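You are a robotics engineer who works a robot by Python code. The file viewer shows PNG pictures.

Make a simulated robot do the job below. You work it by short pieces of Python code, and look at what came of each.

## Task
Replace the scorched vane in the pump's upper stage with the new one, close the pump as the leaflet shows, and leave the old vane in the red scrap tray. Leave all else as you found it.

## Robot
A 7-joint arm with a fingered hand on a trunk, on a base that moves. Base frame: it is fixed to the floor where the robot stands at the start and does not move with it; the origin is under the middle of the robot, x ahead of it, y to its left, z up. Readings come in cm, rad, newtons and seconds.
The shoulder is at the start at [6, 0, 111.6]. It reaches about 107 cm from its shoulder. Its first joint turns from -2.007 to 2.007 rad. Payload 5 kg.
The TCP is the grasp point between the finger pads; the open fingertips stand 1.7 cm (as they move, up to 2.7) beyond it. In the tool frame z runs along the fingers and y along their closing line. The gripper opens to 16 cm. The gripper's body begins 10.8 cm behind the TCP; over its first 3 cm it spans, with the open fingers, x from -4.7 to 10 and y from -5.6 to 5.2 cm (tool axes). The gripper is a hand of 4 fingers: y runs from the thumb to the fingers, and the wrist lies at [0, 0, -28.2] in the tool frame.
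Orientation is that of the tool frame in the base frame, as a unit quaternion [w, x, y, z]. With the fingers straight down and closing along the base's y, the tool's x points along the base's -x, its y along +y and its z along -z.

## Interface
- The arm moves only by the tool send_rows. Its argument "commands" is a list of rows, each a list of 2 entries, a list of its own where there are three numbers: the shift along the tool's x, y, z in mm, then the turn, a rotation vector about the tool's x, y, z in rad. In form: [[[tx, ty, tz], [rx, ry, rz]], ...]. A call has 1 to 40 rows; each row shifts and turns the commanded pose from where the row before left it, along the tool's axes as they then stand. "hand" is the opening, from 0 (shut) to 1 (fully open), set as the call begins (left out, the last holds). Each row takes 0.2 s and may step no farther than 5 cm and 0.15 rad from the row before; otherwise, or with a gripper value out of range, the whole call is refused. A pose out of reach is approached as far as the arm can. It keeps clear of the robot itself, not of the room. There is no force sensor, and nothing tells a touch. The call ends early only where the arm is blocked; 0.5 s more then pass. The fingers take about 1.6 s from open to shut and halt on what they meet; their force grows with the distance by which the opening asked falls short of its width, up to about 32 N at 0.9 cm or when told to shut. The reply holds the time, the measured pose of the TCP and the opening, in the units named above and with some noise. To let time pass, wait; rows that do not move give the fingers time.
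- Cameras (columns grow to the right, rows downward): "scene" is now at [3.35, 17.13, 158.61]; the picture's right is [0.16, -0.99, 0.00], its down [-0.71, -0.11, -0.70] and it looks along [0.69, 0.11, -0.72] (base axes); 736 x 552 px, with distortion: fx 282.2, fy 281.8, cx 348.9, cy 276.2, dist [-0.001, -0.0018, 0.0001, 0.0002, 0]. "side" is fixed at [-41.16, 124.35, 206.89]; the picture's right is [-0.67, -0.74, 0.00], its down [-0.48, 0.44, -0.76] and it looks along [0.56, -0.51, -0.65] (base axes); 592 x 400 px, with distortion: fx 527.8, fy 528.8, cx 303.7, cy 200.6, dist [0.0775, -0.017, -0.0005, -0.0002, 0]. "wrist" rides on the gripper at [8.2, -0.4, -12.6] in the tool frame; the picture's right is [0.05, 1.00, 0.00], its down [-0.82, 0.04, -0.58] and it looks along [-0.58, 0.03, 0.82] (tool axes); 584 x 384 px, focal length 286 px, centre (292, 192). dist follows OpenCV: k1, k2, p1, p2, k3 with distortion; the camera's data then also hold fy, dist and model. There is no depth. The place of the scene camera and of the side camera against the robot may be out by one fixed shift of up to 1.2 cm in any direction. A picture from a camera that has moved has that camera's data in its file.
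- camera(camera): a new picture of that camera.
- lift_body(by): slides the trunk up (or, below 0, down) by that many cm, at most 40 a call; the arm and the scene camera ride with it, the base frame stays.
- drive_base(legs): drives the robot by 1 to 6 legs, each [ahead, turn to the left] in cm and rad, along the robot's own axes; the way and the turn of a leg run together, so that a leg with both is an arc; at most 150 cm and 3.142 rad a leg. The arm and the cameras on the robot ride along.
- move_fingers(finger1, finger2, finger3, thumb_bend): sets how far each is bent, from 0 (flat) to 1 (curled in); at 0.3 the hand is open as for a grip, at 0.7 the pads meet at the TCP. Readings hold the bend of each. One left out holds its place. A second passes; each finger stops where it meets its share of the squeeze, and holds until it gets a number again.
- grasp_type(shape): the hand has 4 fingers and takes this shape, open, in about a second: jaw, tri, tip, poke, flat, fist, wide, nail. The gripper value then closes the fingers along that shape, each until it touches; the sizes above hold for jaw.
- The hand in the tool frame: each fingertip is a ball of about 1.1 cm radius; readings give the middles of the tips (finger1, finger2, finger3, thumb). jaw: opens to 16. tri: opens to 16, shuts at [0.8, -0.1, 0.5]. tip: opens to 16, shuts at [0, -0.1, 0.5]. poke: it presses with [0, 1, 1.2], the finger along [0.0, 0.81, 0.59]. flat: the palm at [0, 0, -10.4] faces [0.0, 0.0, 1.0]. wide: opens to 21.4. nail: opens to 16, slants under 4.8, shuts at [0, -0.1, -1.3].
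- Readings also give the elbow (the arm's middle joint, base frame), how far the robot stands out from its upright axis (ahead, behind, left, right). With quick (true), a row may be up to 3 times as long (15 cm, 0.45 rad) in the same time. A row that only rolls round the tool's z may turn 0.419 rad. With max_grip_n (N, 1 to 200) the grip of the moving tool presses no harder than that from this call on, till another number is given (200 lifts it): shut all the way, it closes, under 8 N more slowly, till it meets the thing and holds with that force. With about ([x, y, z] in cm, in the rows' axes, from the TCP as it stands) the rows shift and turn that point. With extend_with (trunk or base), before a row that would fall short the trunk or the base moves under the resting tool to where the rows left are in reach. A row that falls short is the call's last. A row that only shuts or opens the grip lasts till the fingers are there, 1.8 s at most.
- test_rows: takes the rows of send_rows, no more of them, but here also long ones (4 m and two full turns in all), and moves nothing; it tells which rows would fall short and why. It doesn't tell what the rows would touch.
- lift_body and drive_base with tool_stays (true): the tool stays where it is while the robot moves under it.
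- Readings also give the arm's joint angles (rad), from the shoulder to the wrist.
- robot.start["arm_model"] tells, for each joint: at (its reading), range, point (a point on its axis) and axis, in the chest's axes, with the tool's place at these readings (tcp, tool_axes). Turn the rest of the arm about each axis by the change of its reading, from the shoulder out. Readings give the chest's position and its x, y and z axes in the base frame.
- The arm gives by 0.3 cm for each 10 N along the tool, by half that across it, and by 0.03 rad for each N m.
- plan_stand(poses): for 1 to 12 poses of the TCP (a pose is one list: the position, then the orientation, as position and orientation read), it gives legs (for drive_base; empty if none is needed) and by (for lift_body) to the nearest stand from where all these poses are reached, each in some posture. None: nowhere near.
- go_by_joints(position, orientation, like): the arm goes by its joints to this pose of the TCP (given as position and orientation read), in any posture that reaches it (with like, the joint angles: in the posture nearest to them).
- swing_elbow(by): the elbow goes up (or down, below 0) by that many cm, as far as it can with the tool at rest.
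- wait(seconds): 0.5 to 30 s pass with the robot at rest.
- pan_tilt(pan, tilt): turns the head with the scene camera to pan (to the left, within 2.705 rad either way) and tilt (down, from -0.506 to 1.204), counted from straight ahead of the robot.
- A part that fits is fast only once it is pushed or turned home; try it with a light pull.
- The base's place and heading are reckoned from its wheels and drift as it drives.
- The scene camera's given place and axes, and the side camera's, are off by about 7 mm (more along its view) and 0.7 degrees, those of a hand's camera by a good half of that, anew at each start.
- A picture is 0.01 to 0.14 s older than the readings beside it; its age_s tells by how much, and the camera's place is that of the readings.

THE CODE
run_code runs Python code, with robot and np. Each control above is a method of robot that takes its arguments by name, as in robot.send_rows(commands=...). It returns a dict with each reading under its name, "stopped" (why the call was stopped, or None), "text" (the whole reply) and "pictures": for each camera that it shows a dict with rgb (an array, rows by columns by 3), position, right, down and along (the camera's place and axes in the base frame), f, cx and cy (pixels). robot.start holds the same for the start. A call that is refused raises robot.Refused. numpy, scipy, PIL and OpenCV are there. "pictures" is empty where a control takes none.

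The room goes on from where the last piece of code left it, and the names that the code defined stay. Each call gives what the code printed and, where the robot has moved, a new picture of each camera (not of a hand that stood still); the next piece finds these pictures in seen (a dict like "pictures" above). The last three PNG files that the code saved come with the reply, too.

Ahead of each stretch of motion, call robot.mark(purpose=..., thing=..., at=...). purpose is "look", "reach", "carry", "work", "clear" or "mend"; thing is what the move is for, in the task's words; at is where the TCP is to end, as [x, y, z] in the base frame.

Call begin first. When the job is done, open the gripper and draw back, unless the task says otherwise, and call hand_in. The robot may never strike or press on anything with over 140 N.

Request:
begin()

```text
The code runs in /workdir/runs/start0.
t: 0.0
position: [43.53, 1.97, 115.3]
orientation: [0.0, 0.0, 1.0, 0.0]
gripper_width: 16.0
shape: jaw
bend: [0.3, 0.3, 0.3, 0.3]
fingertips: [[2.96, 8.97, 0.71], [0.0, 9.02, 0.73], [-3.05, 8.96, 0.72], [-0.04, -9.26, 0.4]]
joint angles: [-0.002, -0.136, 0.044, 1.984, -0.445, 1.539, -1.979]
elbow: [4.88, 0.07, 150.55]
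trunk travel left (down, up): [-72.5, 26.5]
robot x, y, heading: [-0.03, 0.14, 0.001]
stands out: [49.5, 30.2, 34.5, 34.5]
chest position: [0.04, -0.02, 111.61]
chest axes: [[1.0, 0.0, 0.0], [0.0, 1.0, -0.0001], [0.0, 0.0001, 1.0]]
head pan, tilt: [0.155, 0.801]
at 0 s; pictures: scene, wrist, side
```

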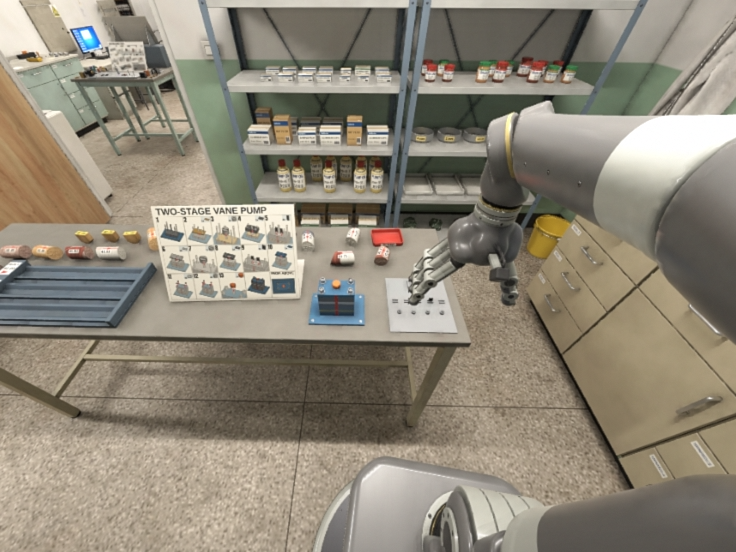

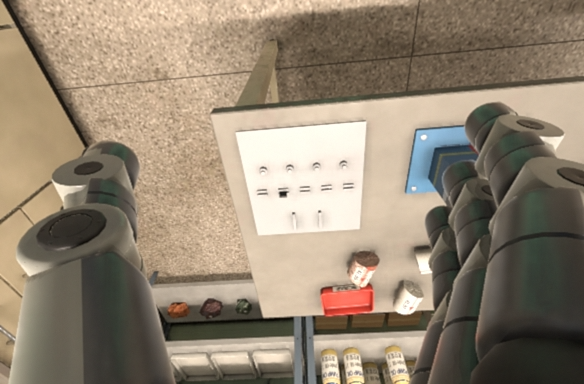

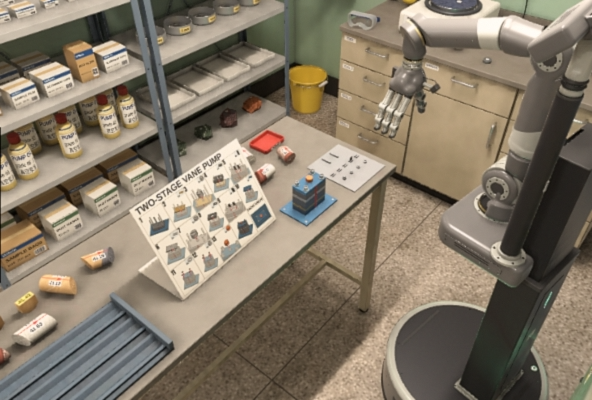

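```python
import numpy as np, cv2
from PIL import Image
print(robot.start.keys())
for k,v in robot.start.items():
    if k not in('pictures','text'): print(k,v)
P=robot.start['pictures']
for k,v in P.items():
    print(k,{a:b for a,b in v.items() if a!='rgb'})
def crop(p,box,s,name):
    rgb=p['rgb'] if isinstance(p,dict) else p
    im=Image.fromarray(rgb).crop(box)
    im=im.resize((int(im.width*s),int(im.height*s)),Image.BICUBIC); im.save(name)
crop(P['scene'],(140,195,315,310),7,'a.png')
crop(P['scene'],(295,215,475,345),7,'b.png')
crop(P['side'],(120,130,290,310),6,'c.png')
```

```text
dict_keys(['stopped', 'text', 't', 'position', 'orientation', 'gripper_width', 'shape', 'bend', 'fingertips', 'joint angles', 'elbow', 'trunk travel left (down, up)', 'robot x, y, heading', 'stands out', 'chest position', 'chest axes', 'head pan, tilt', 'pictures', 'arm_model'])
stopped None
t 0.0
position [43.53, 1.97, 115.3]
orientation [0.0, 0.0, 1.0, 0.0]
gripper_width 16.0
shape jaw
bend [0.3, 0.3, 0.3, 0.3]
fingertips [[2.96, 8.97, 0.71], [0.0, 9.02, 0.73], [-3.05, 8.96, 0.72], [-0.04, -9.26, 0.4]]
joint angles [-0.002, -0.136, 0.044, 1.984, -0.445, 1.539, -1.979]
elbow [4.88, 0.07, 150.55]
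trunk travel left (down, up) [-72.5, 26.5]
robot x, y, heading [-0.03, 0.14, 0.001]
stands out [49.5, 30.2, 34.5, 34.5]
chest position [0.04, -0.02, 111.61]
chest axes [[1.0, 0.0, 0.0], [0.0, 1.0, -0.0001], [0.0, 0.0001, 1.0]]
head pan, tilt [0.155, 0.801]
arm_model {'at': [-0.00209, -0.13666, 0.04294, 1.98426, -0.44541, 1.53955, -1.9792], 'range': [[-1.95477, 1.95477], [-0.31416, 2.70526], [-2.56563, 2.56563], [0.03491, 2.56563], [-2.86234, 2.86234], [-2.86234, 2.86234], [-3.00197, 3.00197]], 'point': [[6.0, -0.01, -9.99], [6.0, -0.01, 0.01], [4.42, -0.01, 11.5], [4.64, 0.16, 38.87], [17.81, 0.75, 39.24], [43.5, 1.85, 31.92], [43.5, 1.85, 24.92]], 'axis': [[0.0, 0.0001, -1.0], [-0.0021, 1.0, 0.0001], [-0.1362, -0.0003, 0.9907], [-0.0446, 0.999, -0.0058], [0.961, 0.0413, -0.2735], [0.3439, 0.7947, -0.5001], [0.0001, 0.0, -1.0]], 'slides': [False, False, False, False, False, False, False], 'tcp': [43.5, 1.85, 3.75], 'tool_axes': [[-1.0, 0.0001, -0.0001], [0.0001, 1.0, 0.0], [0.0001, 0.0, -1.0]]}
scene {'position': array([  3.35,  17.13, 158.61]), 'right': array([ 1.553e-01, -9.879e-01,  1.000e-04]), 'down': array([-0.709 , -0.1115, -0.6963]), 'along': array([ 0.6879,  0.1081, -0.7178]), 'f': 282.2, 'cx': 348.9, 'cy': 276.2, 'fy': 281.8, 'dist': array([-0.001 , -0.0018,  0.0001,  0.0002,  0.    ]), 'model': 'radial', 'age_s': 0.031}
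wrist {'position': array([ 35.23,   1.39, 127.91]), 'right': array([-5.250e-02,  9.987e-01, -8.000e-04]), 'down': array([0.8146, 0.0433, 0.5783]), 'along': array([ 0.5776,  0.0297, -0.8158]), 'f': 285.9, 'cx': 292.0, 'cy': 192.0, 'age_s': 0.035}
side {'position': array([-41.16, 124.35, 206.89]), 'right': array([-0.6718, -0.7407,  0.    ]), 'down': array([-0.4825,  0.4376, -0.7588]), 'along': array([ 0.562 , -0.5097, -0.6514]), 'f': 527.8, 'cx': 303.7, 'cy': 200.6, 'fy': 528.8, 'dist': array([ 0.0775, -0.017 , -0.0005, -0.0002,  0.    ]), 'model': 'radial', 'age_s': 0.042}
at 0 s; pictures: a.png, b.png, c.png
```

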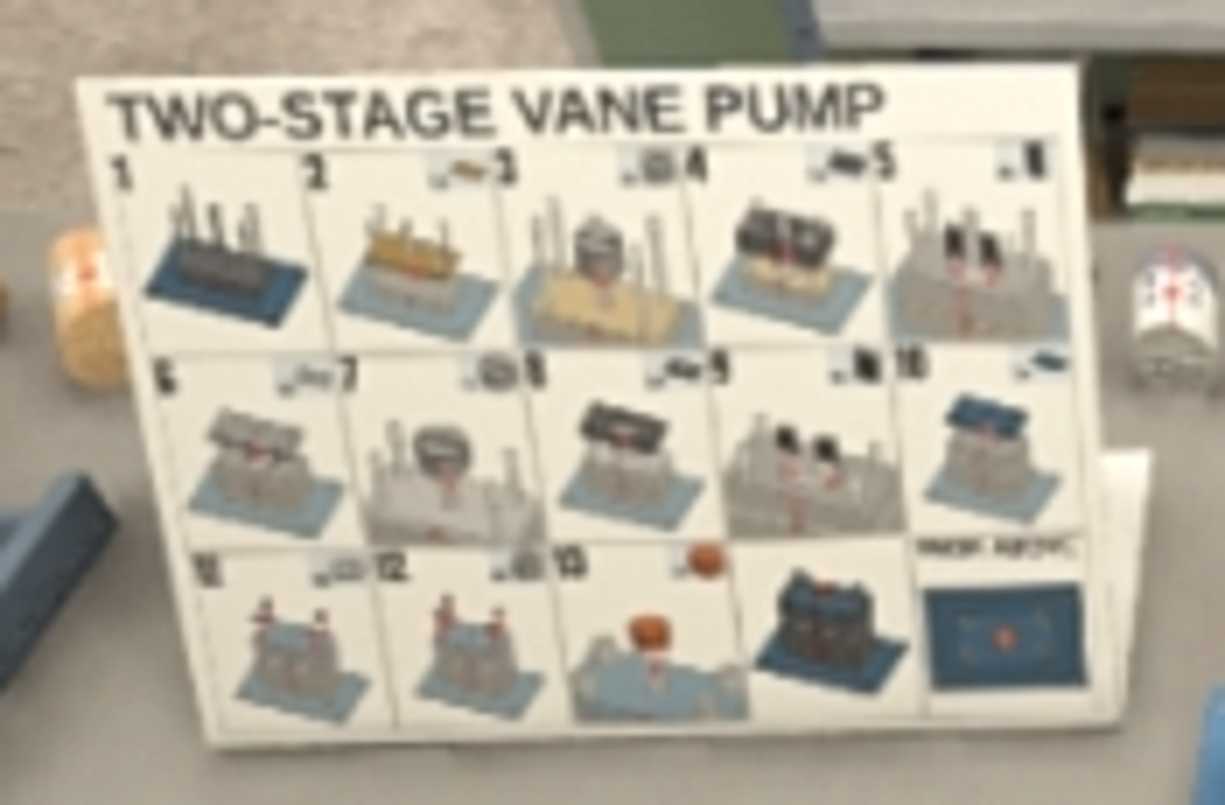

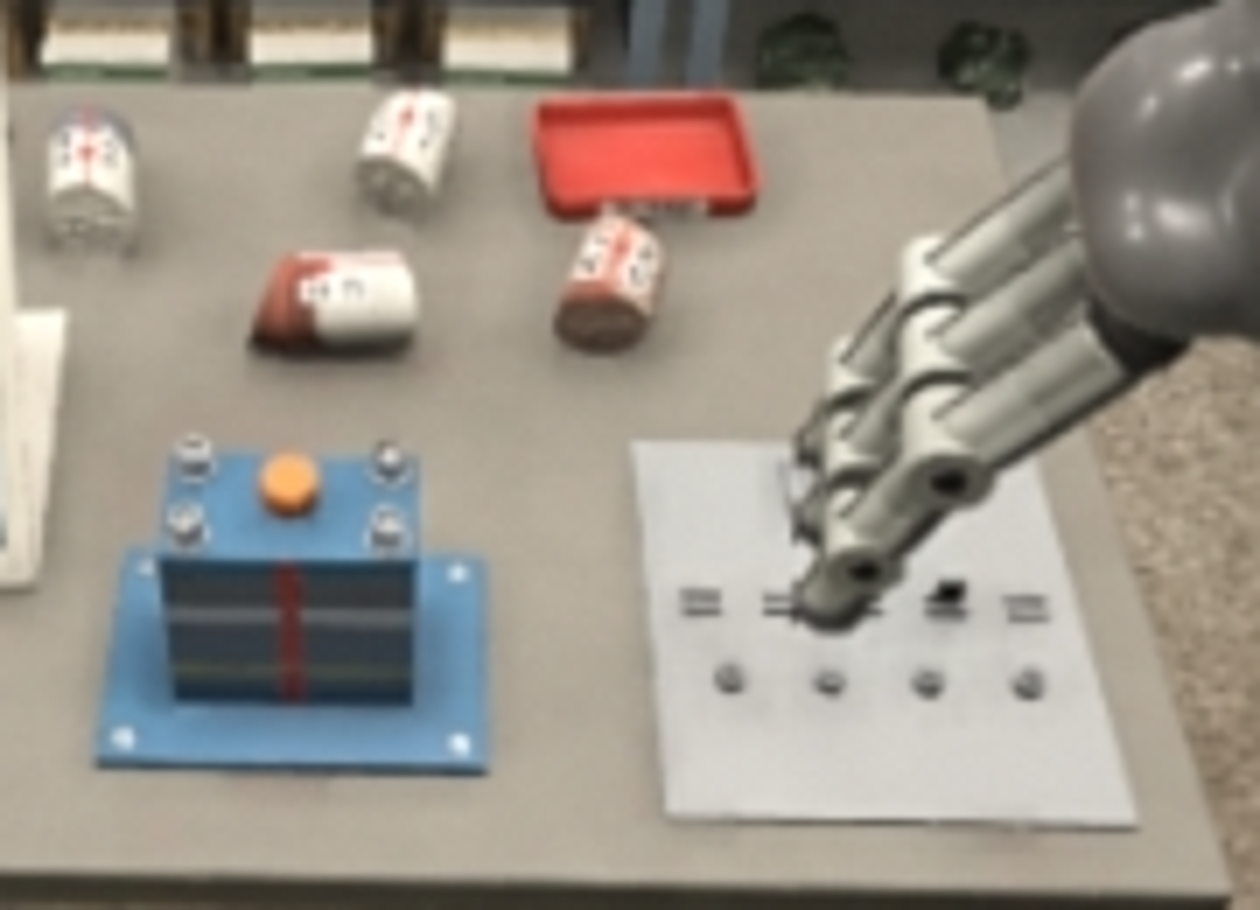

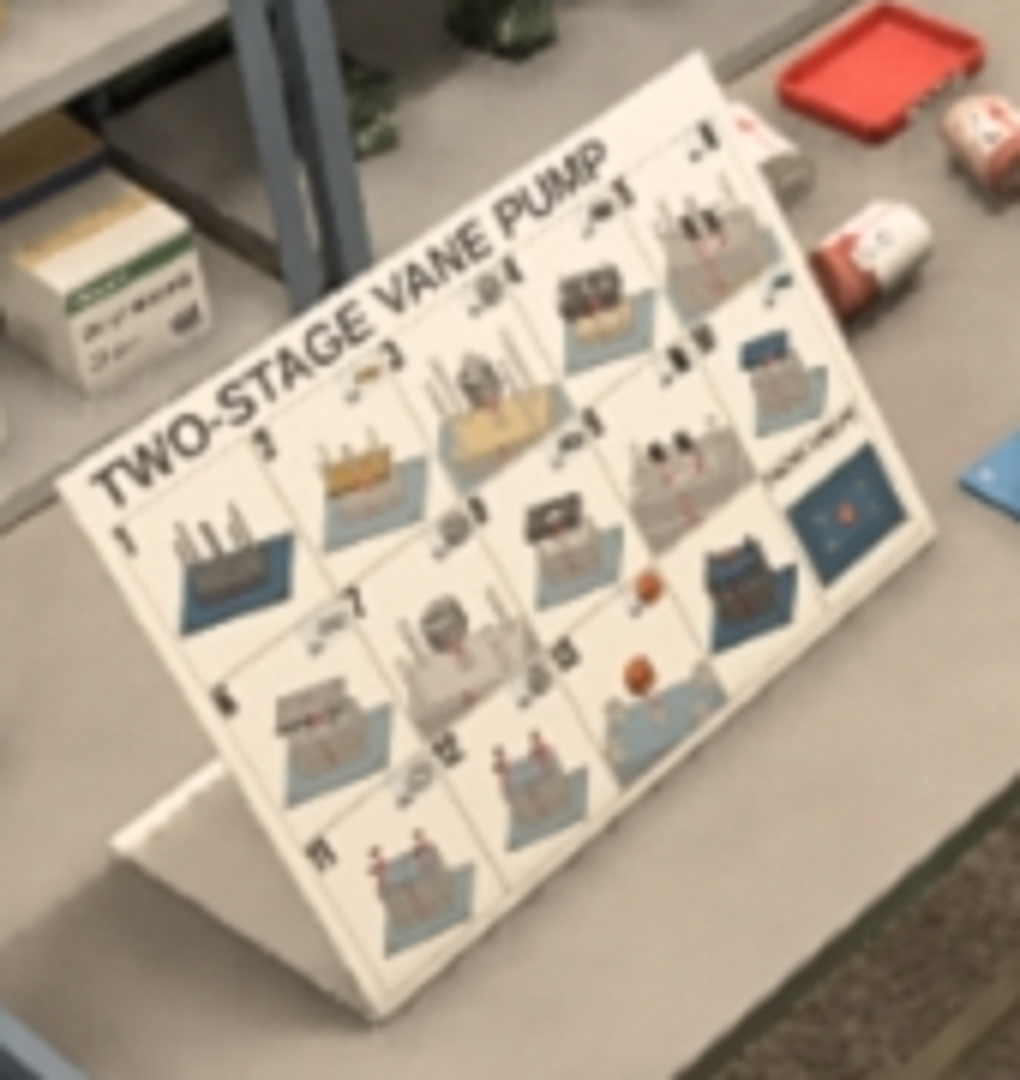

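```python
from scipy.spatial.transform import Rotation as R
def ray(p,u,v):
    K=np.array([[p['f'],0,p['cx']],[0,p.get('fy',p['f']),p['cy']],[0,0,1.]])
    d=p.get('dist',None)
    if d is None: d=np.zeros(5)
    n=cv2.undistortPoints(np.array([[[u,v]]],float),K,np.array(d,float))[0,0]
    r=n[0]*np.array(p['right'])+n[1]*np.array(p['down'])+np.array(p['along'])
    return np.array(p['position'],float),r/np.linalg.norm(r)
def onz(p,u,v,z):
    o,d=ray(p,u,v); return o+d*(z-o[2])/d[2]
def tri(*obs):
    A=np.zeros((3,3));b=np.zeros(3);L=[]
    for p,u,v in obs:
        o,d=ray(p,u,v);M=np.eye(3)-np.outer(d,d);A+=M;b+=M@o;L.append((o,M))
    x=np.linalg.solve(A,b)
    return x.round(2),[round(float(np.linalg.norm(M@(x-o))),2) for o,M in L]
def proj(p,X):
    X=np.atleast_2d(np.array(X,float))-p['position']
    c=np.stack([X@p['right'],X@p['down'],X@p['along']],1)
    K=np.array([[p['f'],0,p['cx']],[0,p.get('fy',p['f']),p['cy']],[0,0,1.]])
    d=p.get('dist',None)
    if d is None: d=np.zeros(5)
    return cv2.projectPoints(c,np.zeros(3),np.zeros(3),K,np.array(d,float))[0][:,0]
crop(P['wrist'],(220,105,490,330),5,'a.png')
crop(P['side'],(235,120,405,235),8,'b.png')
S,W,D=P['scene'],P['wrist'],P['side']
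print('mat corners')
print(tri((S,385.2,278),(W,360,230),(D,339,144.5)))
print(tri((S,390.1,331.2),(W,366,121.5),(D,354.5,191)))
print(tri((S,457.5,332.8),(W,236,131),(D,385,165)))
print('cap',tri((S,336.3,283.7),(D,309.5,178)))
```

```text
mat corners
(array([ 62.01,  13.52, 100.06]), [2.31, 1.85, 2.32])
(array([52.14, 13.2 , 86.71]), [1.08, 1.24, 1.87])
(array([55.01, -6.7 , 86.4 ]), [1.18, 1.37, 2.1])
cap (array([59.68, 29.71, 97.18]), [0.82, 0.82])
at 0 s; pictures: a.png, b.png
```

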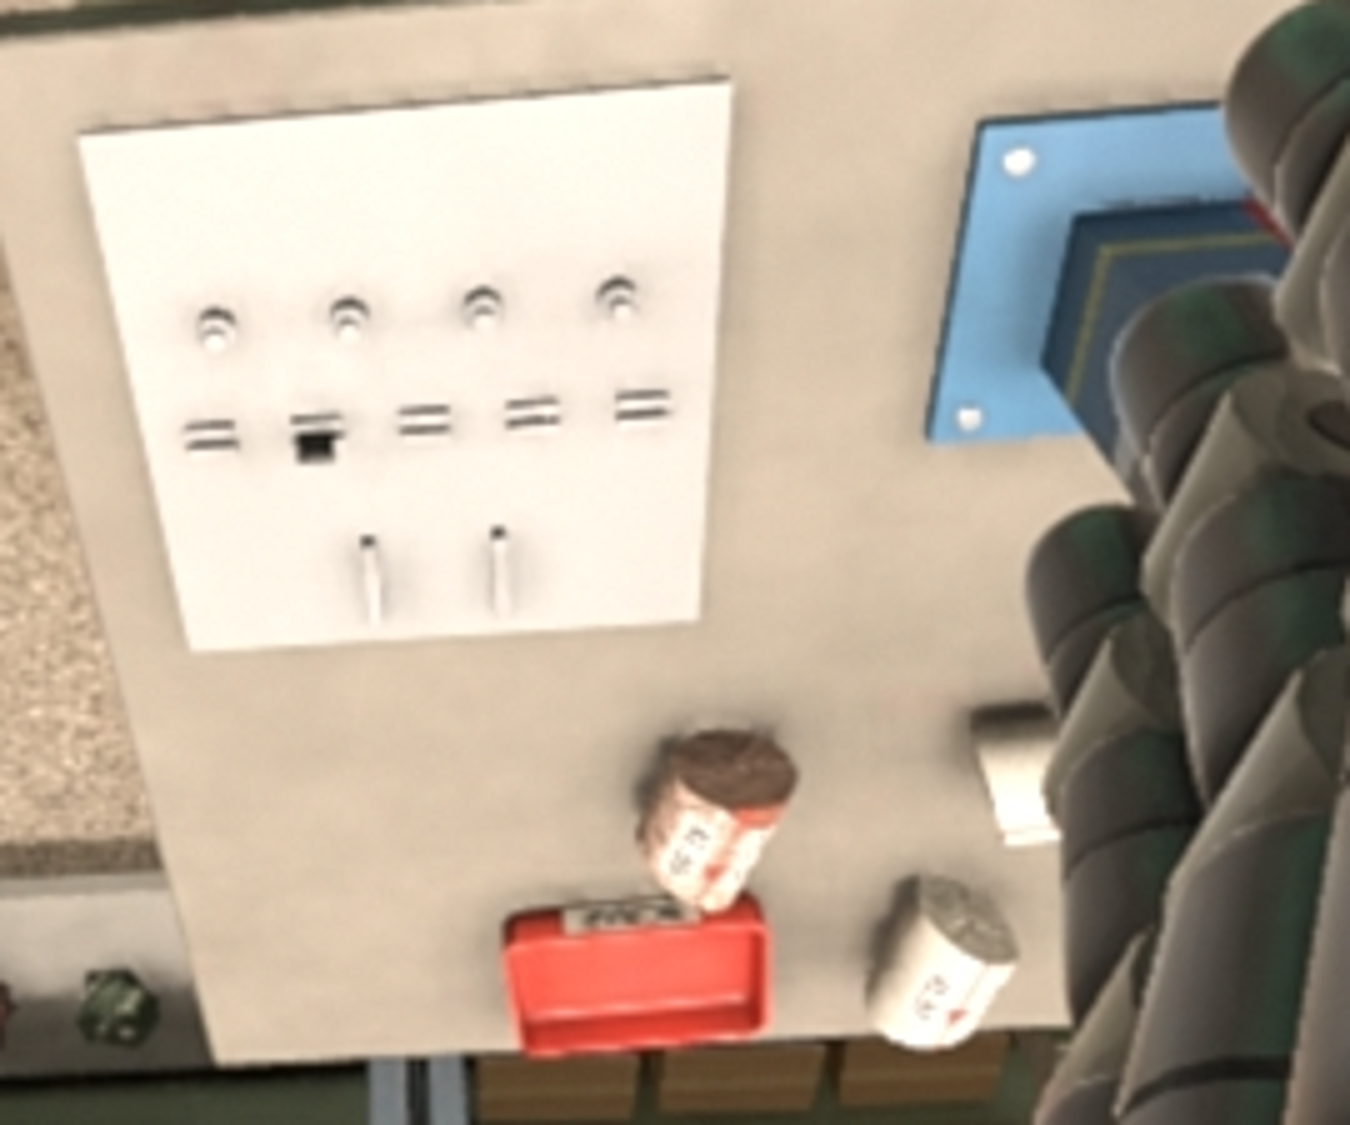

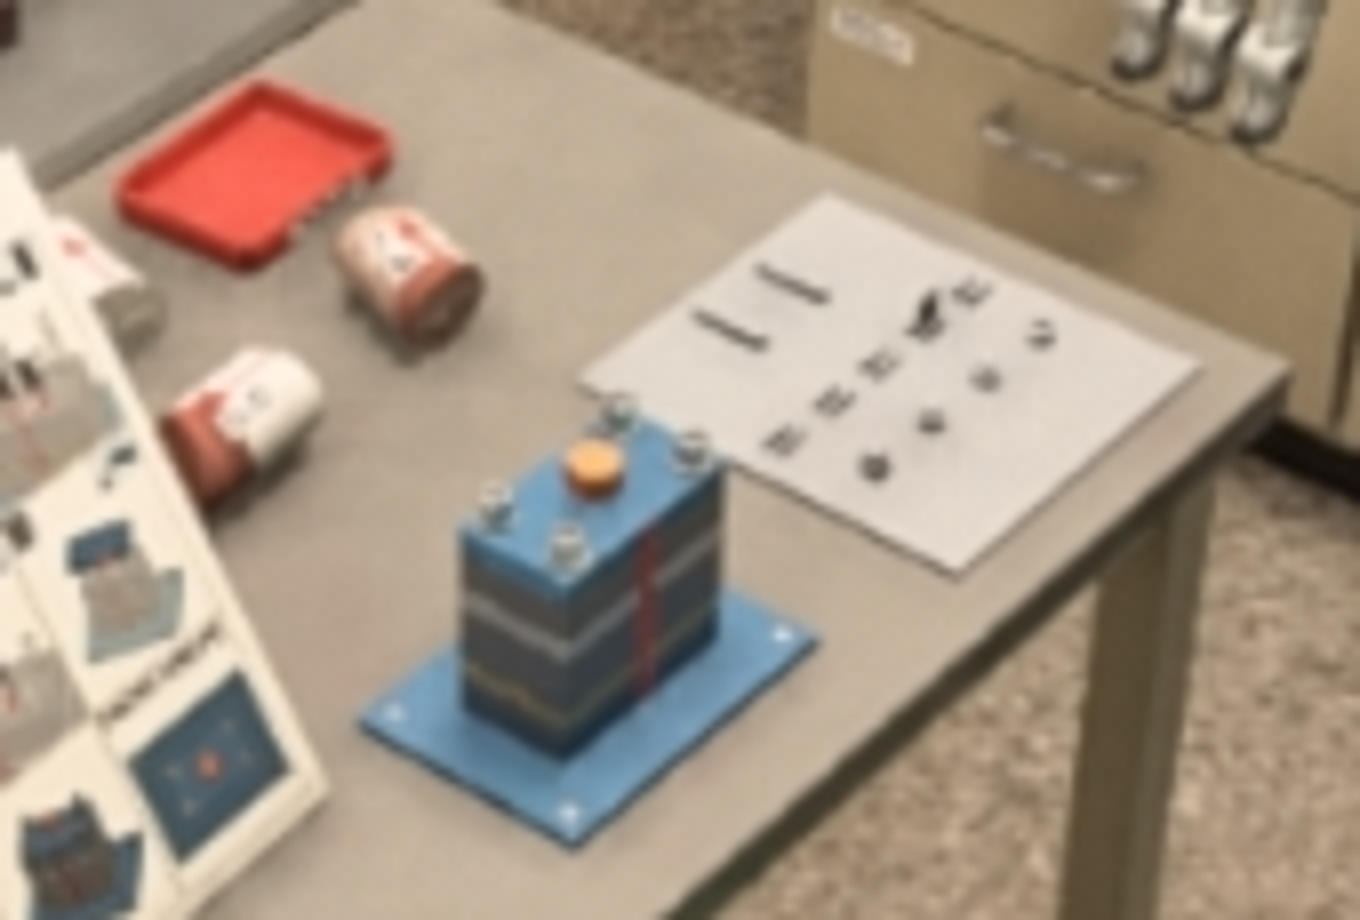

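```python
def s_(u,v): return (S,295+u/7-.5,215+v/7-.5)
def w_(u,v): return (W,220+u/5-.5,105+v/5-.5)
def d_(u,v): return (D,235+u/8-.5,120+v/8-.5)
def show(n,*o):
    print(n,tri(*o), [tri(o[i],o[j])[0] for i in range(len(o)) for j in range(i)] if len(o)>2 else '')
show('mat NL',s_(667,817),w_(731,79),d_(955,577))
show('mat NR',s_(1137,825),w_(79,135),d_(1200,364))
show('mat FL',s_(632,441),w_(699,620),d_(578,379))
show('mat FR',w_(190,652),d_(829,193))
show('base NR bolt',s_(459,744),w_(1019,162),d_(782,634))
show('base FR bolt',s_(457,572),w_(969,417))
show('base NL bolt',s_(123,738),d_(570,811))
show('cap',s_(290,477),d_(594,459))
show('tray FR',s_(737,95),w_(527,1052),d_(262,80))
show('vane',s_(950,591),w_(316,450),d_(930,305))
```

```text
mat NL (array([52.24, 13.27, 86.37]), [1.04, 1.39, 1.94]) [array([49.69, 12.5 , 89.37]), array([54.32, 12.31, 84.62]), array([52.27, 13.9 , 86.71])]
mat NR (array([55.24, -6.74, 86.21]), [1.06, 1.41, 2.13]) [array([51.68, -5.9 , 90.5 ]), array([57.67, -8.36, 84.14]), array([55.03, -5.82, 87.1 ])]
mat FL (array([74.62, 16.28, 86.1 ]), [1.01, 1.4, 1.61]) [array([69.97, 15.37, 89.91]), array([76.72, 15.27, 84.85]), array([74.51, 16.9 , 86.44])]
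mat FR (array([78.36, -3.6 , 85.44]), [1.43, 1.43]) 
base NR bolt (array([54.09, 22.48, 87.12]), [0.99, 1.33, 1.83]) [array([51.77, 21.35, 89.51]), array([55.94, 21.8 , 85.7 ]), array([54.11, 23.08, 87.41])]
base FR bolt (array([60.83, 22.61, 89.62]), [0.31, 0.31]) 
base NL bolt (array([53.54, 36.68, 86.11]), [1.03, 1.03]) 
cap (array([59.87, 29.84, 97.54]), [0.89, 0.89]) 
tray FR (array([103.64,  12.27,  87.06]), [1.25, 1.55, 1.25]) [array([95.65, 11.75, 91.62]), array([106.29,  10.81,  85.71]), array([103.19,  13.1 ,  87.48])]
vane (array([66.36,  0.82, 87.12]), [1.0, 1.39, 1.85]) [array([60.74,  1.32, 92.76]), array([68.48, -0.47, 85.73]), array([66.22,  1.5 , 87.67])]
at 0 s; pictures: none, as the robot has not moved
```

```python
def grab(cam,n=1):
    ps=[robot.camera(camera=cam) for i in range(n)]
    ps=[r['pictures'][cam] for r in ps]
    p=dict(ps[-1]); p['f32']=np.mean([q['rgb'].astype(np.float32) for q in ps],0)
    p['rgb']=np.clip(p['f32']+.5,0,255).astype(np.uint8)
    for k in ('position','right','down','along'): p[k]=np.mean([q[k] for q in ps],0)
    return p
r=robot.camera(camera='wrist'); print({k:v for k,v in r.items() if k!='pictures'})
S0=grab('scene',8); D0=grab('side',8); W0=grab('wrist',8)
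def sa(u,v): return (S,140+u/7-.5,195+v/7-.5)
def dc(u,v): return (D,120+u/6-.5,130+v/6-.5)
for n,a,b in [('TL',(77,77),(55,483)),('TR',(1079,64),(700,52)),('BL',(210,745),(378,1018)),('BR',(1120,724),(937,540))]:
    print(n,tri(sa(*a),dc(*b)))
def sharp(im,s,k):
    f=im.astype(np.float32); return np.clip(f+k*(f-cv2.GaussianBlur(f,(0,0),s)),0,255).astype(np.uint8)
crop(sharp(S0['f32'],1.0,1.2),(215,235,305,305),13,'a.png')
crop(sharp(S0['f32'],1.0,1.0),(303,270,373,330),16,'b.png')
```

```text
{'stopped': None, 'text': 'taken', 'taken': ''}
TL (array([ 67.98,  87.89, 112.7 ]), [0.37, 0.37])
TR (array([ 77.03,  45.93, 111.97]), [0.5, 0.5])
BL (array([53.06, 84.96, 86.45]), [0.76, 0.76])
BR (array([61.81, 43.19, 85.39]), [0.74, 0.74])
at 0 s; pictures: a.png, b.png
```

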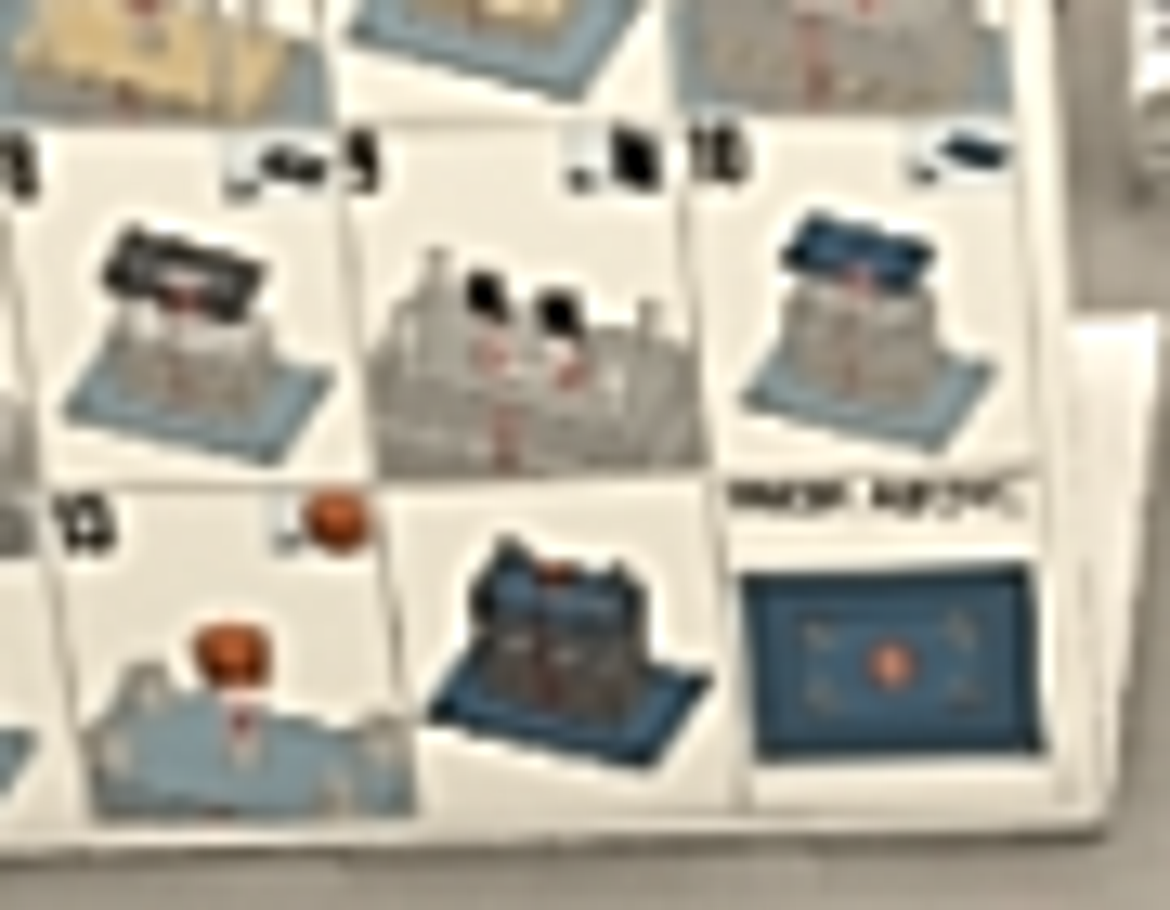

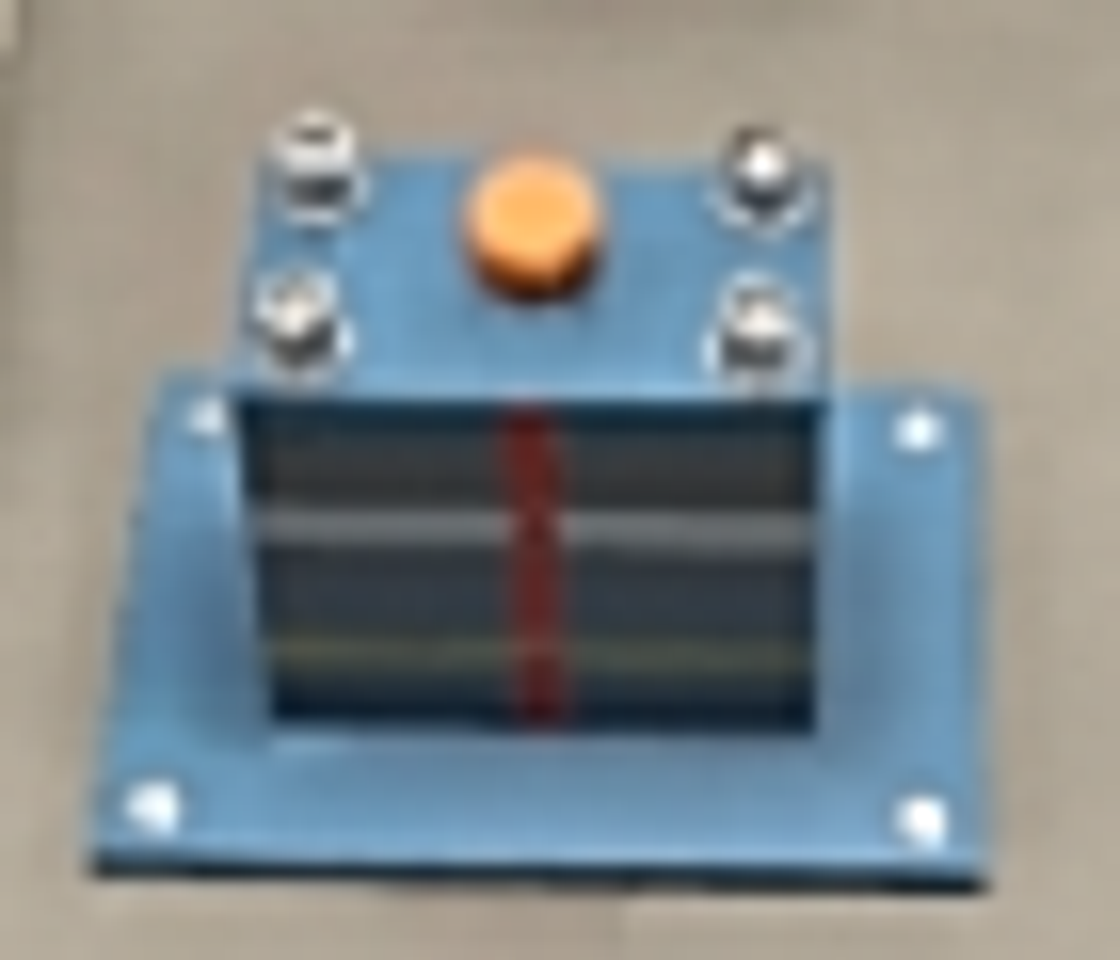

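```python
from scipy.spatial.transform import Slerp
import pickle,time
def Rdown(psi,pitch=0.):
    # fingers down; psi = yaw; pitch>0 tips the fingers forward (away from the camera side)
    M=np.array([[-1,0,0],[0,1,0],[0,0,-1.]])
    return R.from_euler('z',psi)*R.from_euler('y',-pitch)*R.from_matrix(M)
def q2R(q): return R.from_quat([q[1],q[2],q[3],q[0]])
def R2q(r): x,y,z,w=r.as_quat(); return [w,x,y,z]
class St: pass
st=St(); st.p=np.array([43.54,1.86,115.34]); st.R=Rdown(0); st.psi=0.; st.pitch=0.; st.last=robot.start; st.log=[]
def rows_from(poses):
    p,Rr=st.p.copy(),st.R; rows=[]
    for q,Q in poses:
        t=Rr.inv().apply(q-p)*10; w=(Rr.inv()*Q).as_rotvec()
        rows.append([[round(float(a),3) for a in t],[round(float(a),5) for a in w]]); p,Rr=q,Q
    return rows
def plan(wps,v=4.0,w=0.14,wroll=0.38,ease=True,smooth=0):
    """wps: list of (pos,psi,pitch). returns poses, paced with an ease in/out"""
    pts=[np.r_[st.p,st.psi,st.pitch]]+[np.r_[np.array(a[0],float),a[1],a[2] if len(a)>2 else 0.] for a in wps]
    dense=[pts[0]]
    for a,b in zip(pts[:-1],pts[1:]):
        n=max(2,int(max(np.linalg.norm(b[:3]-a[:3])/0.05,abs(b[3]-a[3])/0.004,abs(b[4]-a[4])/0.004)))
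        dense+= [a+(b-a)*k/n for k in range(1,n+1)]
    dense=np.array(dense)
    if smooth>0:
        m=int(smooth/0.05); m=min(m,len(dense)-1)
        ext=np.vstack([2*dense[0]-dense[m:0:-1],dense,2*dense[-1]-dense[-2:-m-2:-1]])
        k=np.hanning(2*m+1);k/=k.sum()
        dense=np.stack([np.convolve(ext[:,i],k,'valid') for i in range(5)],1)
    d=np.diff(dense,axis=0)
    pure=np.linalg.norm(d[:,:3],axis=1).sum()<1e-6 and abs(d[:,4]).sum()<1e-9 and abs(st.pitch)<1e-9
    ww=wroll if pure else w
    c=np.maximum(np.linalg.norm(d[:,:3],axis=1)/v,np.hypot(d[:,3],d[:,4])/ww)
    s=np.r_[0,np.cumsum(c)]; L=s[-1]
    if ease and L>2.0:
        n=int(np.ceil(L+1.4)); wt=np.ones(n); wt[0]=wt[-1]=.45
        if n>4: wt[1]=wt[-2]=.85
        while L/wt.sum()>1: wt=np.insert(wt,len(wt)//2,1.)
    else:
        wt=np.ones(max(1,int(np.ceil(L-1e-9))))
    ss=np.cumsum(wt)/wt.sum()*L
    out=np.stack([np.interp(ss,s,dense[:,i]) for i in range(5)],1); out[-1]=pts[-1]
    return out
def rep(r):
    st.last=r
    e=np.array(r['position'])-st.p; a=(q2R(r['orientation'])*st.R.inv()).as_rotvec()
    print('t',r['t'],'pos',r['position'],'err',e.round(2),'rot',a.round(3),'w',r['gripper_width'],'stop',r['stopped'])
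    st.log.append((st.p.copy(),st.psi,st.pitch,{k:v for k,v in r.items() if k!='pictures'}))
def send(out,**kw):
    for i in range(0,len(out),40):
        o=out[i:i+40]
        poses=[(a[:3],Rdown(a[3],a[4])) for a in o]
        r=robot.send_rows(commands=rows_from(poses),**kw)
        st.p,st.R=poses[-1][0].copy(),poses[-1][1]; st.psi,st.pitch=o[-1][3],o[-1][4]
        rep(r)
        if r['stopped']: print(r['text']); break
    return r
def go(*wps,v=4.0,w=0.14,smooth=0,ease=True,**kw):
    return send(plan(wps,v=v,w=w,smooth=smooth,ease=ease),**kw)
def test(*wps,**k):
    o=plan(wps,**k); r=robot.test_rows(commands=rows_from([(a[:3],Rdown(a[3],a[4])) for a in o])); print(len(o),r['text'])
for i in range(4):
    p=robot.camera(camera='wrist')['pictures']['wrist']; print(p['position'],p['along'],p['right'])
test(([55,54,107],0.2,0.15))
```

```text
[ 35.23   1.39 127.91] [ 0.5776  0.0297 -0.8158] [-5.250e-02  9.987e-01 -8.000e-04]
[ 35.23   1.39 127.91] [ 0.5776  0.0297 -0.8158] [-5.250e-02  9.987e-01 -8.000e-04]
[ 35.23   1.39 127.91] [ 0.5776  0.0297 -0.8158] [-5.250e-02  9.987e-01 -8.000e-04]
[ 35.23   1.39 127.91] [ 0.5776  0.0297 -0.8158] [-5.250e-02  9.987e-01 -8.000e-04]
15 every row is in reach
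fingertips at the last pose, as now bent (base frame): [[50.4, 62.2, 105.9], [53.3, 62.8, 106.3], [56.2, 63.4, 106.8], [56.9, 45.0, 106.6]]
at 0 s; pictures: scene, wrist, side
```

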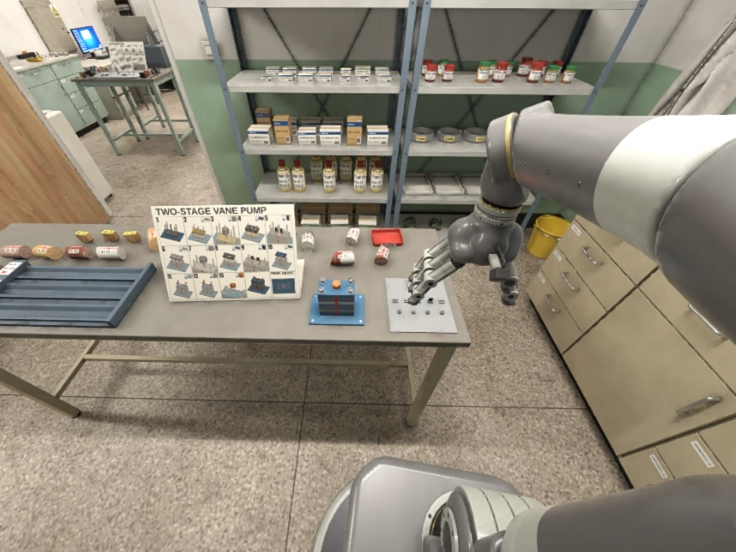

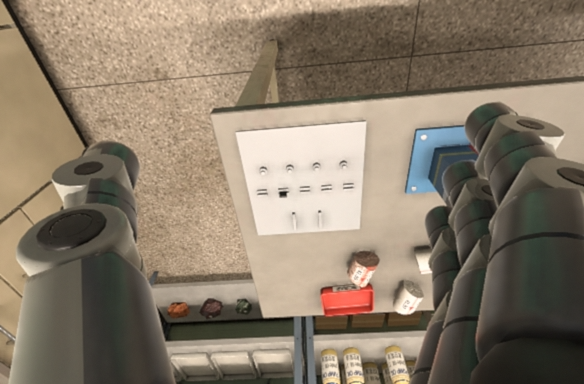

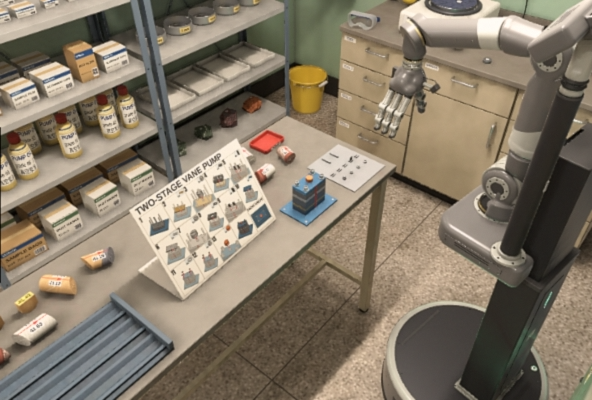

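```python
robot.mark(purpose='look',thing='leaflet',at=[55.5,58,107])
r=robot.grasp_type(shape='nail'); print(r['text'])
r=go(([55.5,58,107],0.2,0.15)); print(r['text'])
W1=grab('wrist',6)
crop(np.ascontiguousarray(W1['rgb'][::-1,::-1]),(0,60,584,384),2.6,'a.png')
```

```text
t: 0.9
position: [43.53, 1.97, 115.3]
orientation: [0.0, 0.0, 1.0, 0.0]
gripper_width: 16.0
shape: nail
bend: [0.03, 0.3, 0.03, 0.25]
fingertips: [[3.03, 12.34, -1.37], [0.0, 9.02, 0.73], [-2.96, 12.35, -1.33], [0.03, -9.28, 0.48]]
joint angles: [-0.002, -0.136, 0.044, 1.984, -0.445, 1.539, -1.979]
elbow: [4.88, 0.07, 150.55]
trunk travel left (down, up): [-72.5, 26.5]
robot x, y, heading: [-0.03, 0.14, 0.001]
stands out: [49.5, 30.2, 34.5, 34.5]
chest position: [0.04, -0.02, 111.61]
chest axes: [[1.0, 0.0, 0.0], [0.0, 1.0, -0.0001], [0.0, 0.0001, 1.0]]
head pan, tilt: [0.155, 0.801]
t 4.6 pos [55.35, 57.99, 106.94] err [-0.15 -0.01 -0.06] rot [ 0.001  0.005 -0.005] w 16.0 stop None
t: 4.6
position: [55.35, 57.99, 106.94]
orientation: [0.072, -0.097, 0.993, 0.008]
gripper_width: 16.0
shape: nail
bend: [0.02, 0.3, 0.02, 0.3]
fingertips: [[2.96, 12.47, -1.54], [0.03, 9.03, 0.51], [-3.0, 12.39, -1.5], [0.03, -9.28, 0.48]]
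joint angles: [-0.806, 0.956, 0.29, 0.628, -0.887, 1.772, -1.335]
elbow: [28.55, 25.5, 131.06]
joints allow a turn about the tool's z of: [4.538, -1.745]
trunk travel left (down, up): [-72.5, 26.5]
robot x, y, heading: [-0.03, 0.14, 0.001]
stands out: [58.9, 30.2, 72.5, 34.5]
chest position: [0.05, -0.0, 111.61]
chest axes: [[1.0, 0.0, -0.0001], [0.0, 1.0, -0.0002], [0.0001, 0.0002, 1.0]]
head pan, tilt: [0.155, 0.801]
at 5 s; pictures: scene, wrist, side, a.png
```

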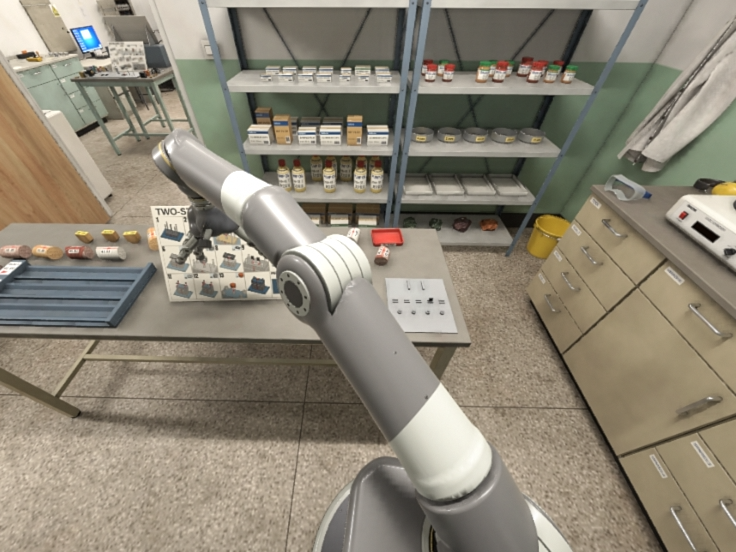

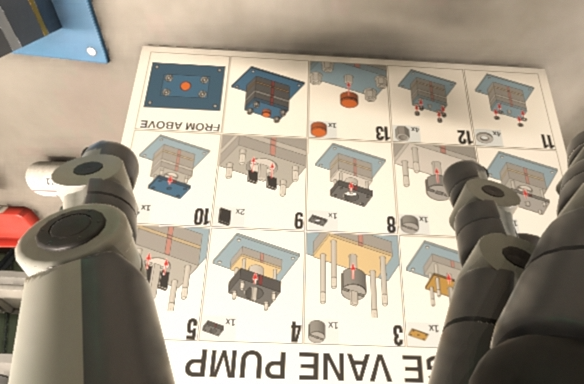

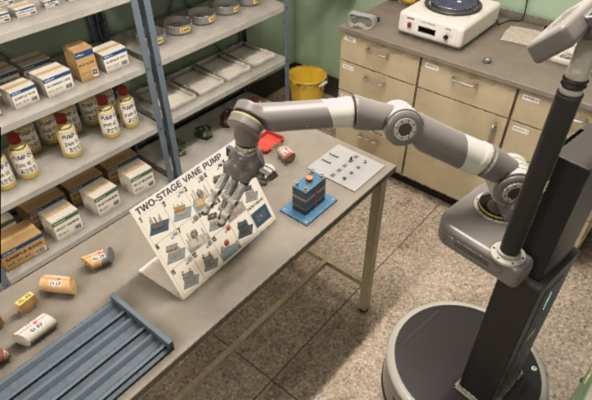

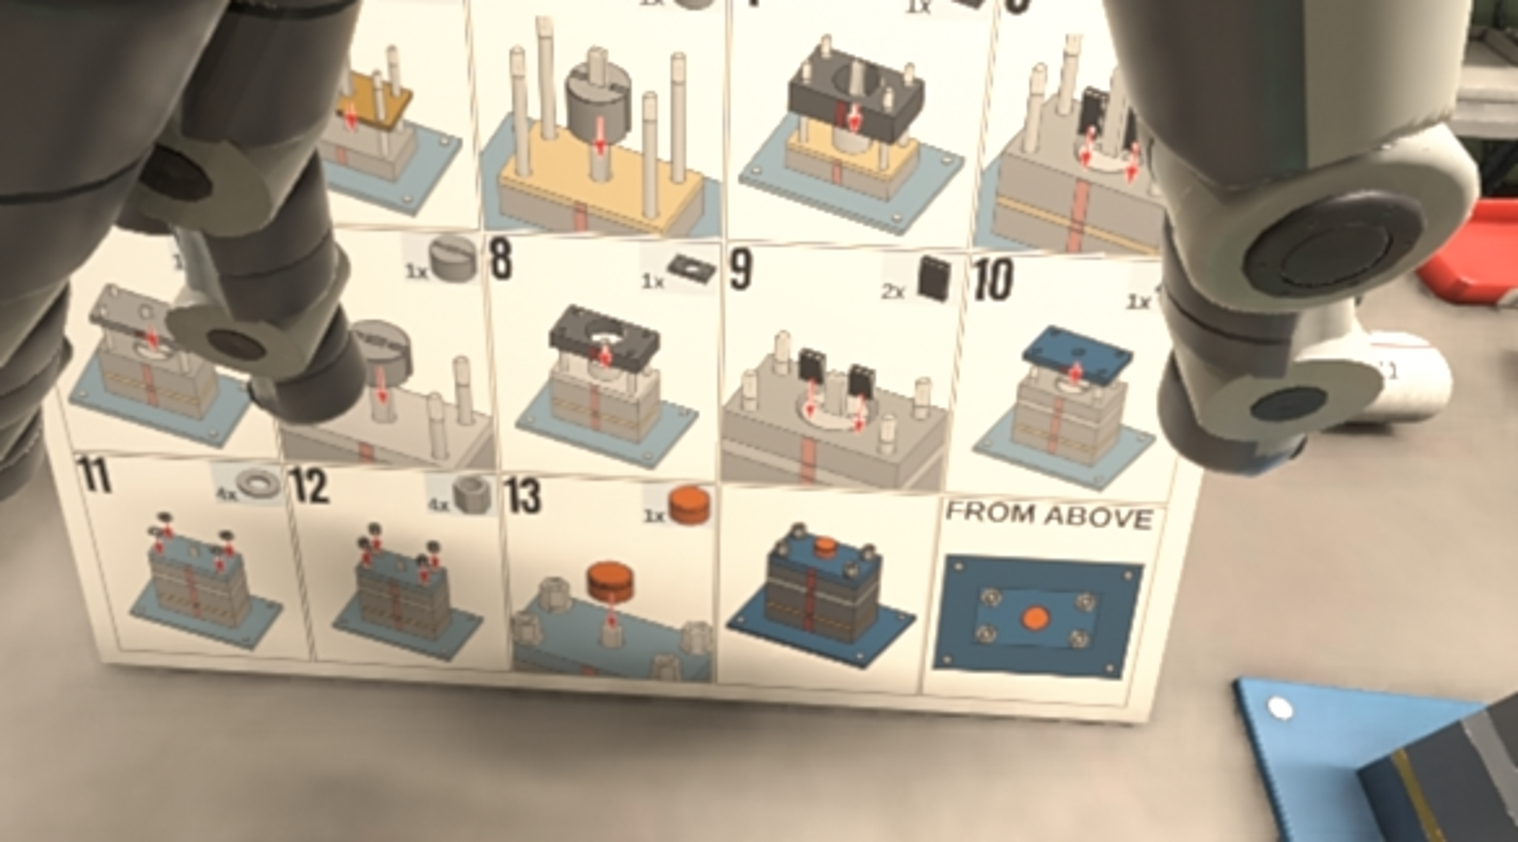

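```python
Wf=np.ascontiguousarray(sharp(W1['f32'],0.9,0.7)[::-1,::-1])
crop(Wf,(268,148,452,255),7.5,'a.png')
crop(Wf,(25,230,285,330),5.6,'b.png')
crop(Wf,(180,55,450,160),5.4,'c.png')
S1=grab('scene',6)
```

```text
at 5 s; pictures: a.png, b.png, c.png
```

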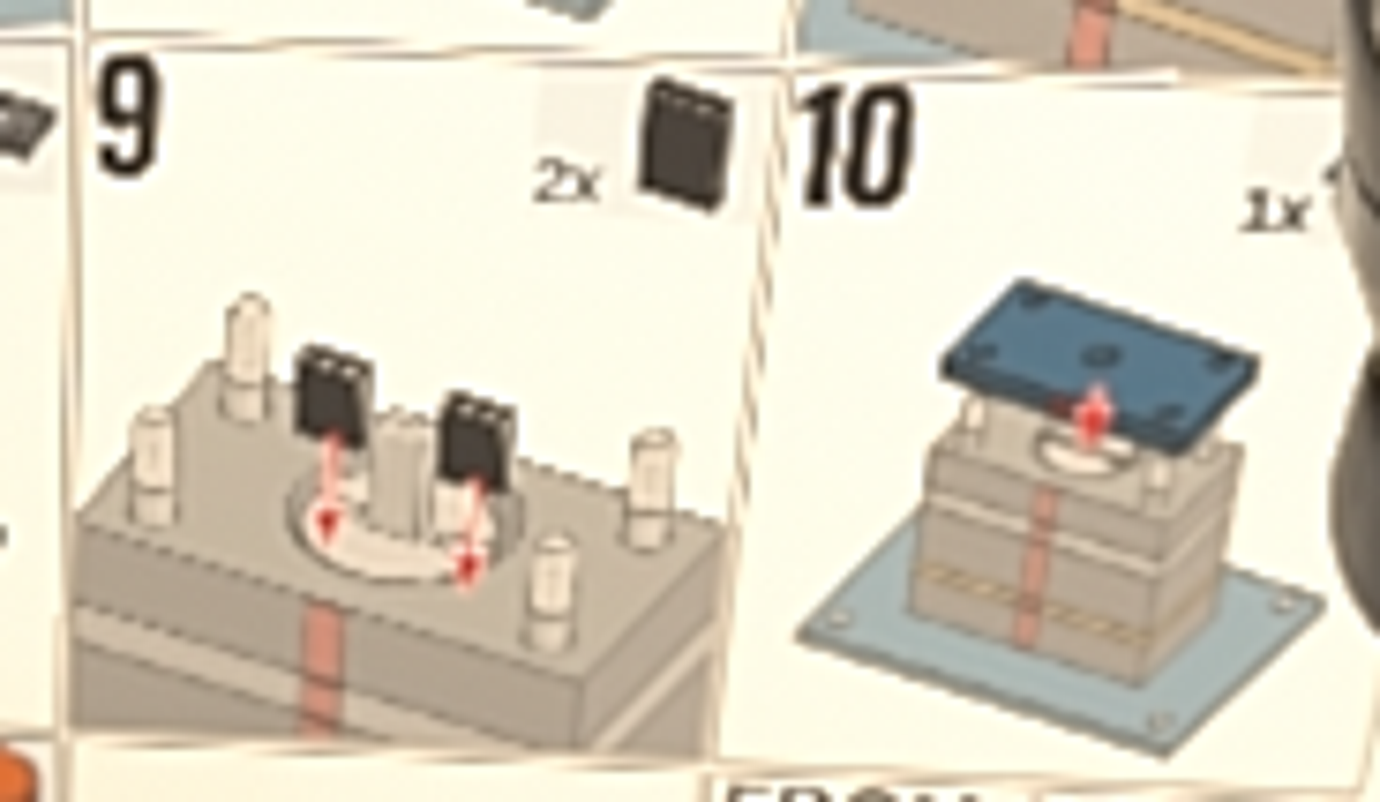

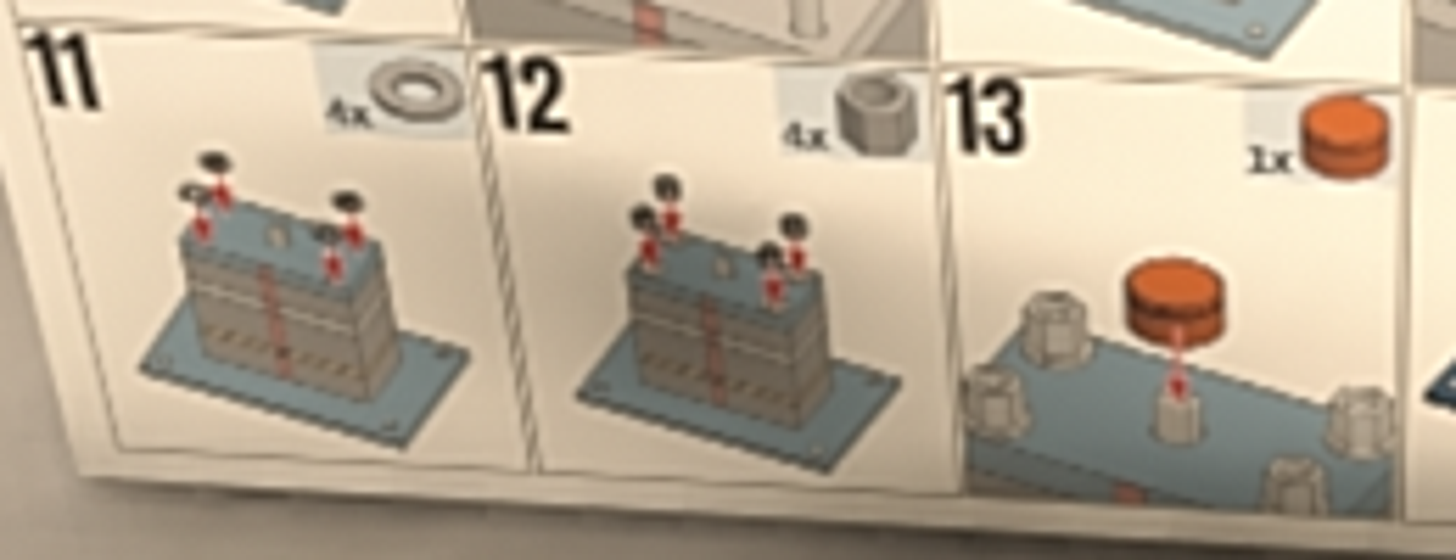

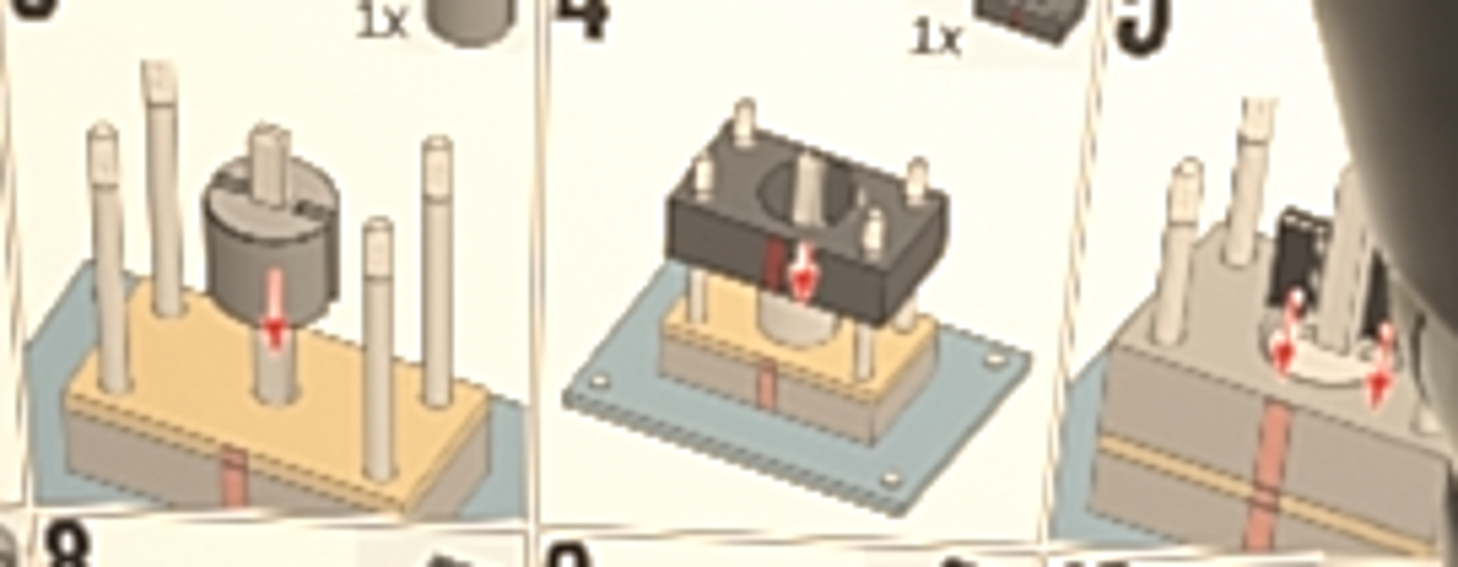

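```python
robot.mark(purpose='reach',thing='orange cap',at=[59.8,29.8,97.5])
r=go(([57.5,37,107],-0.45,0.))
W2=grab('wrist',6)
print(r['fingertips'],r['joint angles'])
crop(W2,(130,60,450,300),4,'a.png')
```

```text
t 6.6 pos [57.36, 37.04, 106.98] err [-0.14  0.04 -0.02] rot [ 0.004 -0.001  0.004] w 16.0 stop None
[[2.96, 12.47, -1.54], [0.03, 9.03, 0.51], [-3.0, 12.39, -1.5], [0.03, -9.28, 0.48]] [-0.463, 0.585, 0.255, 1.269, -0.6, 1.55, -0.864]
at 7 s; pictures: scene, wrist, side, a.png
```

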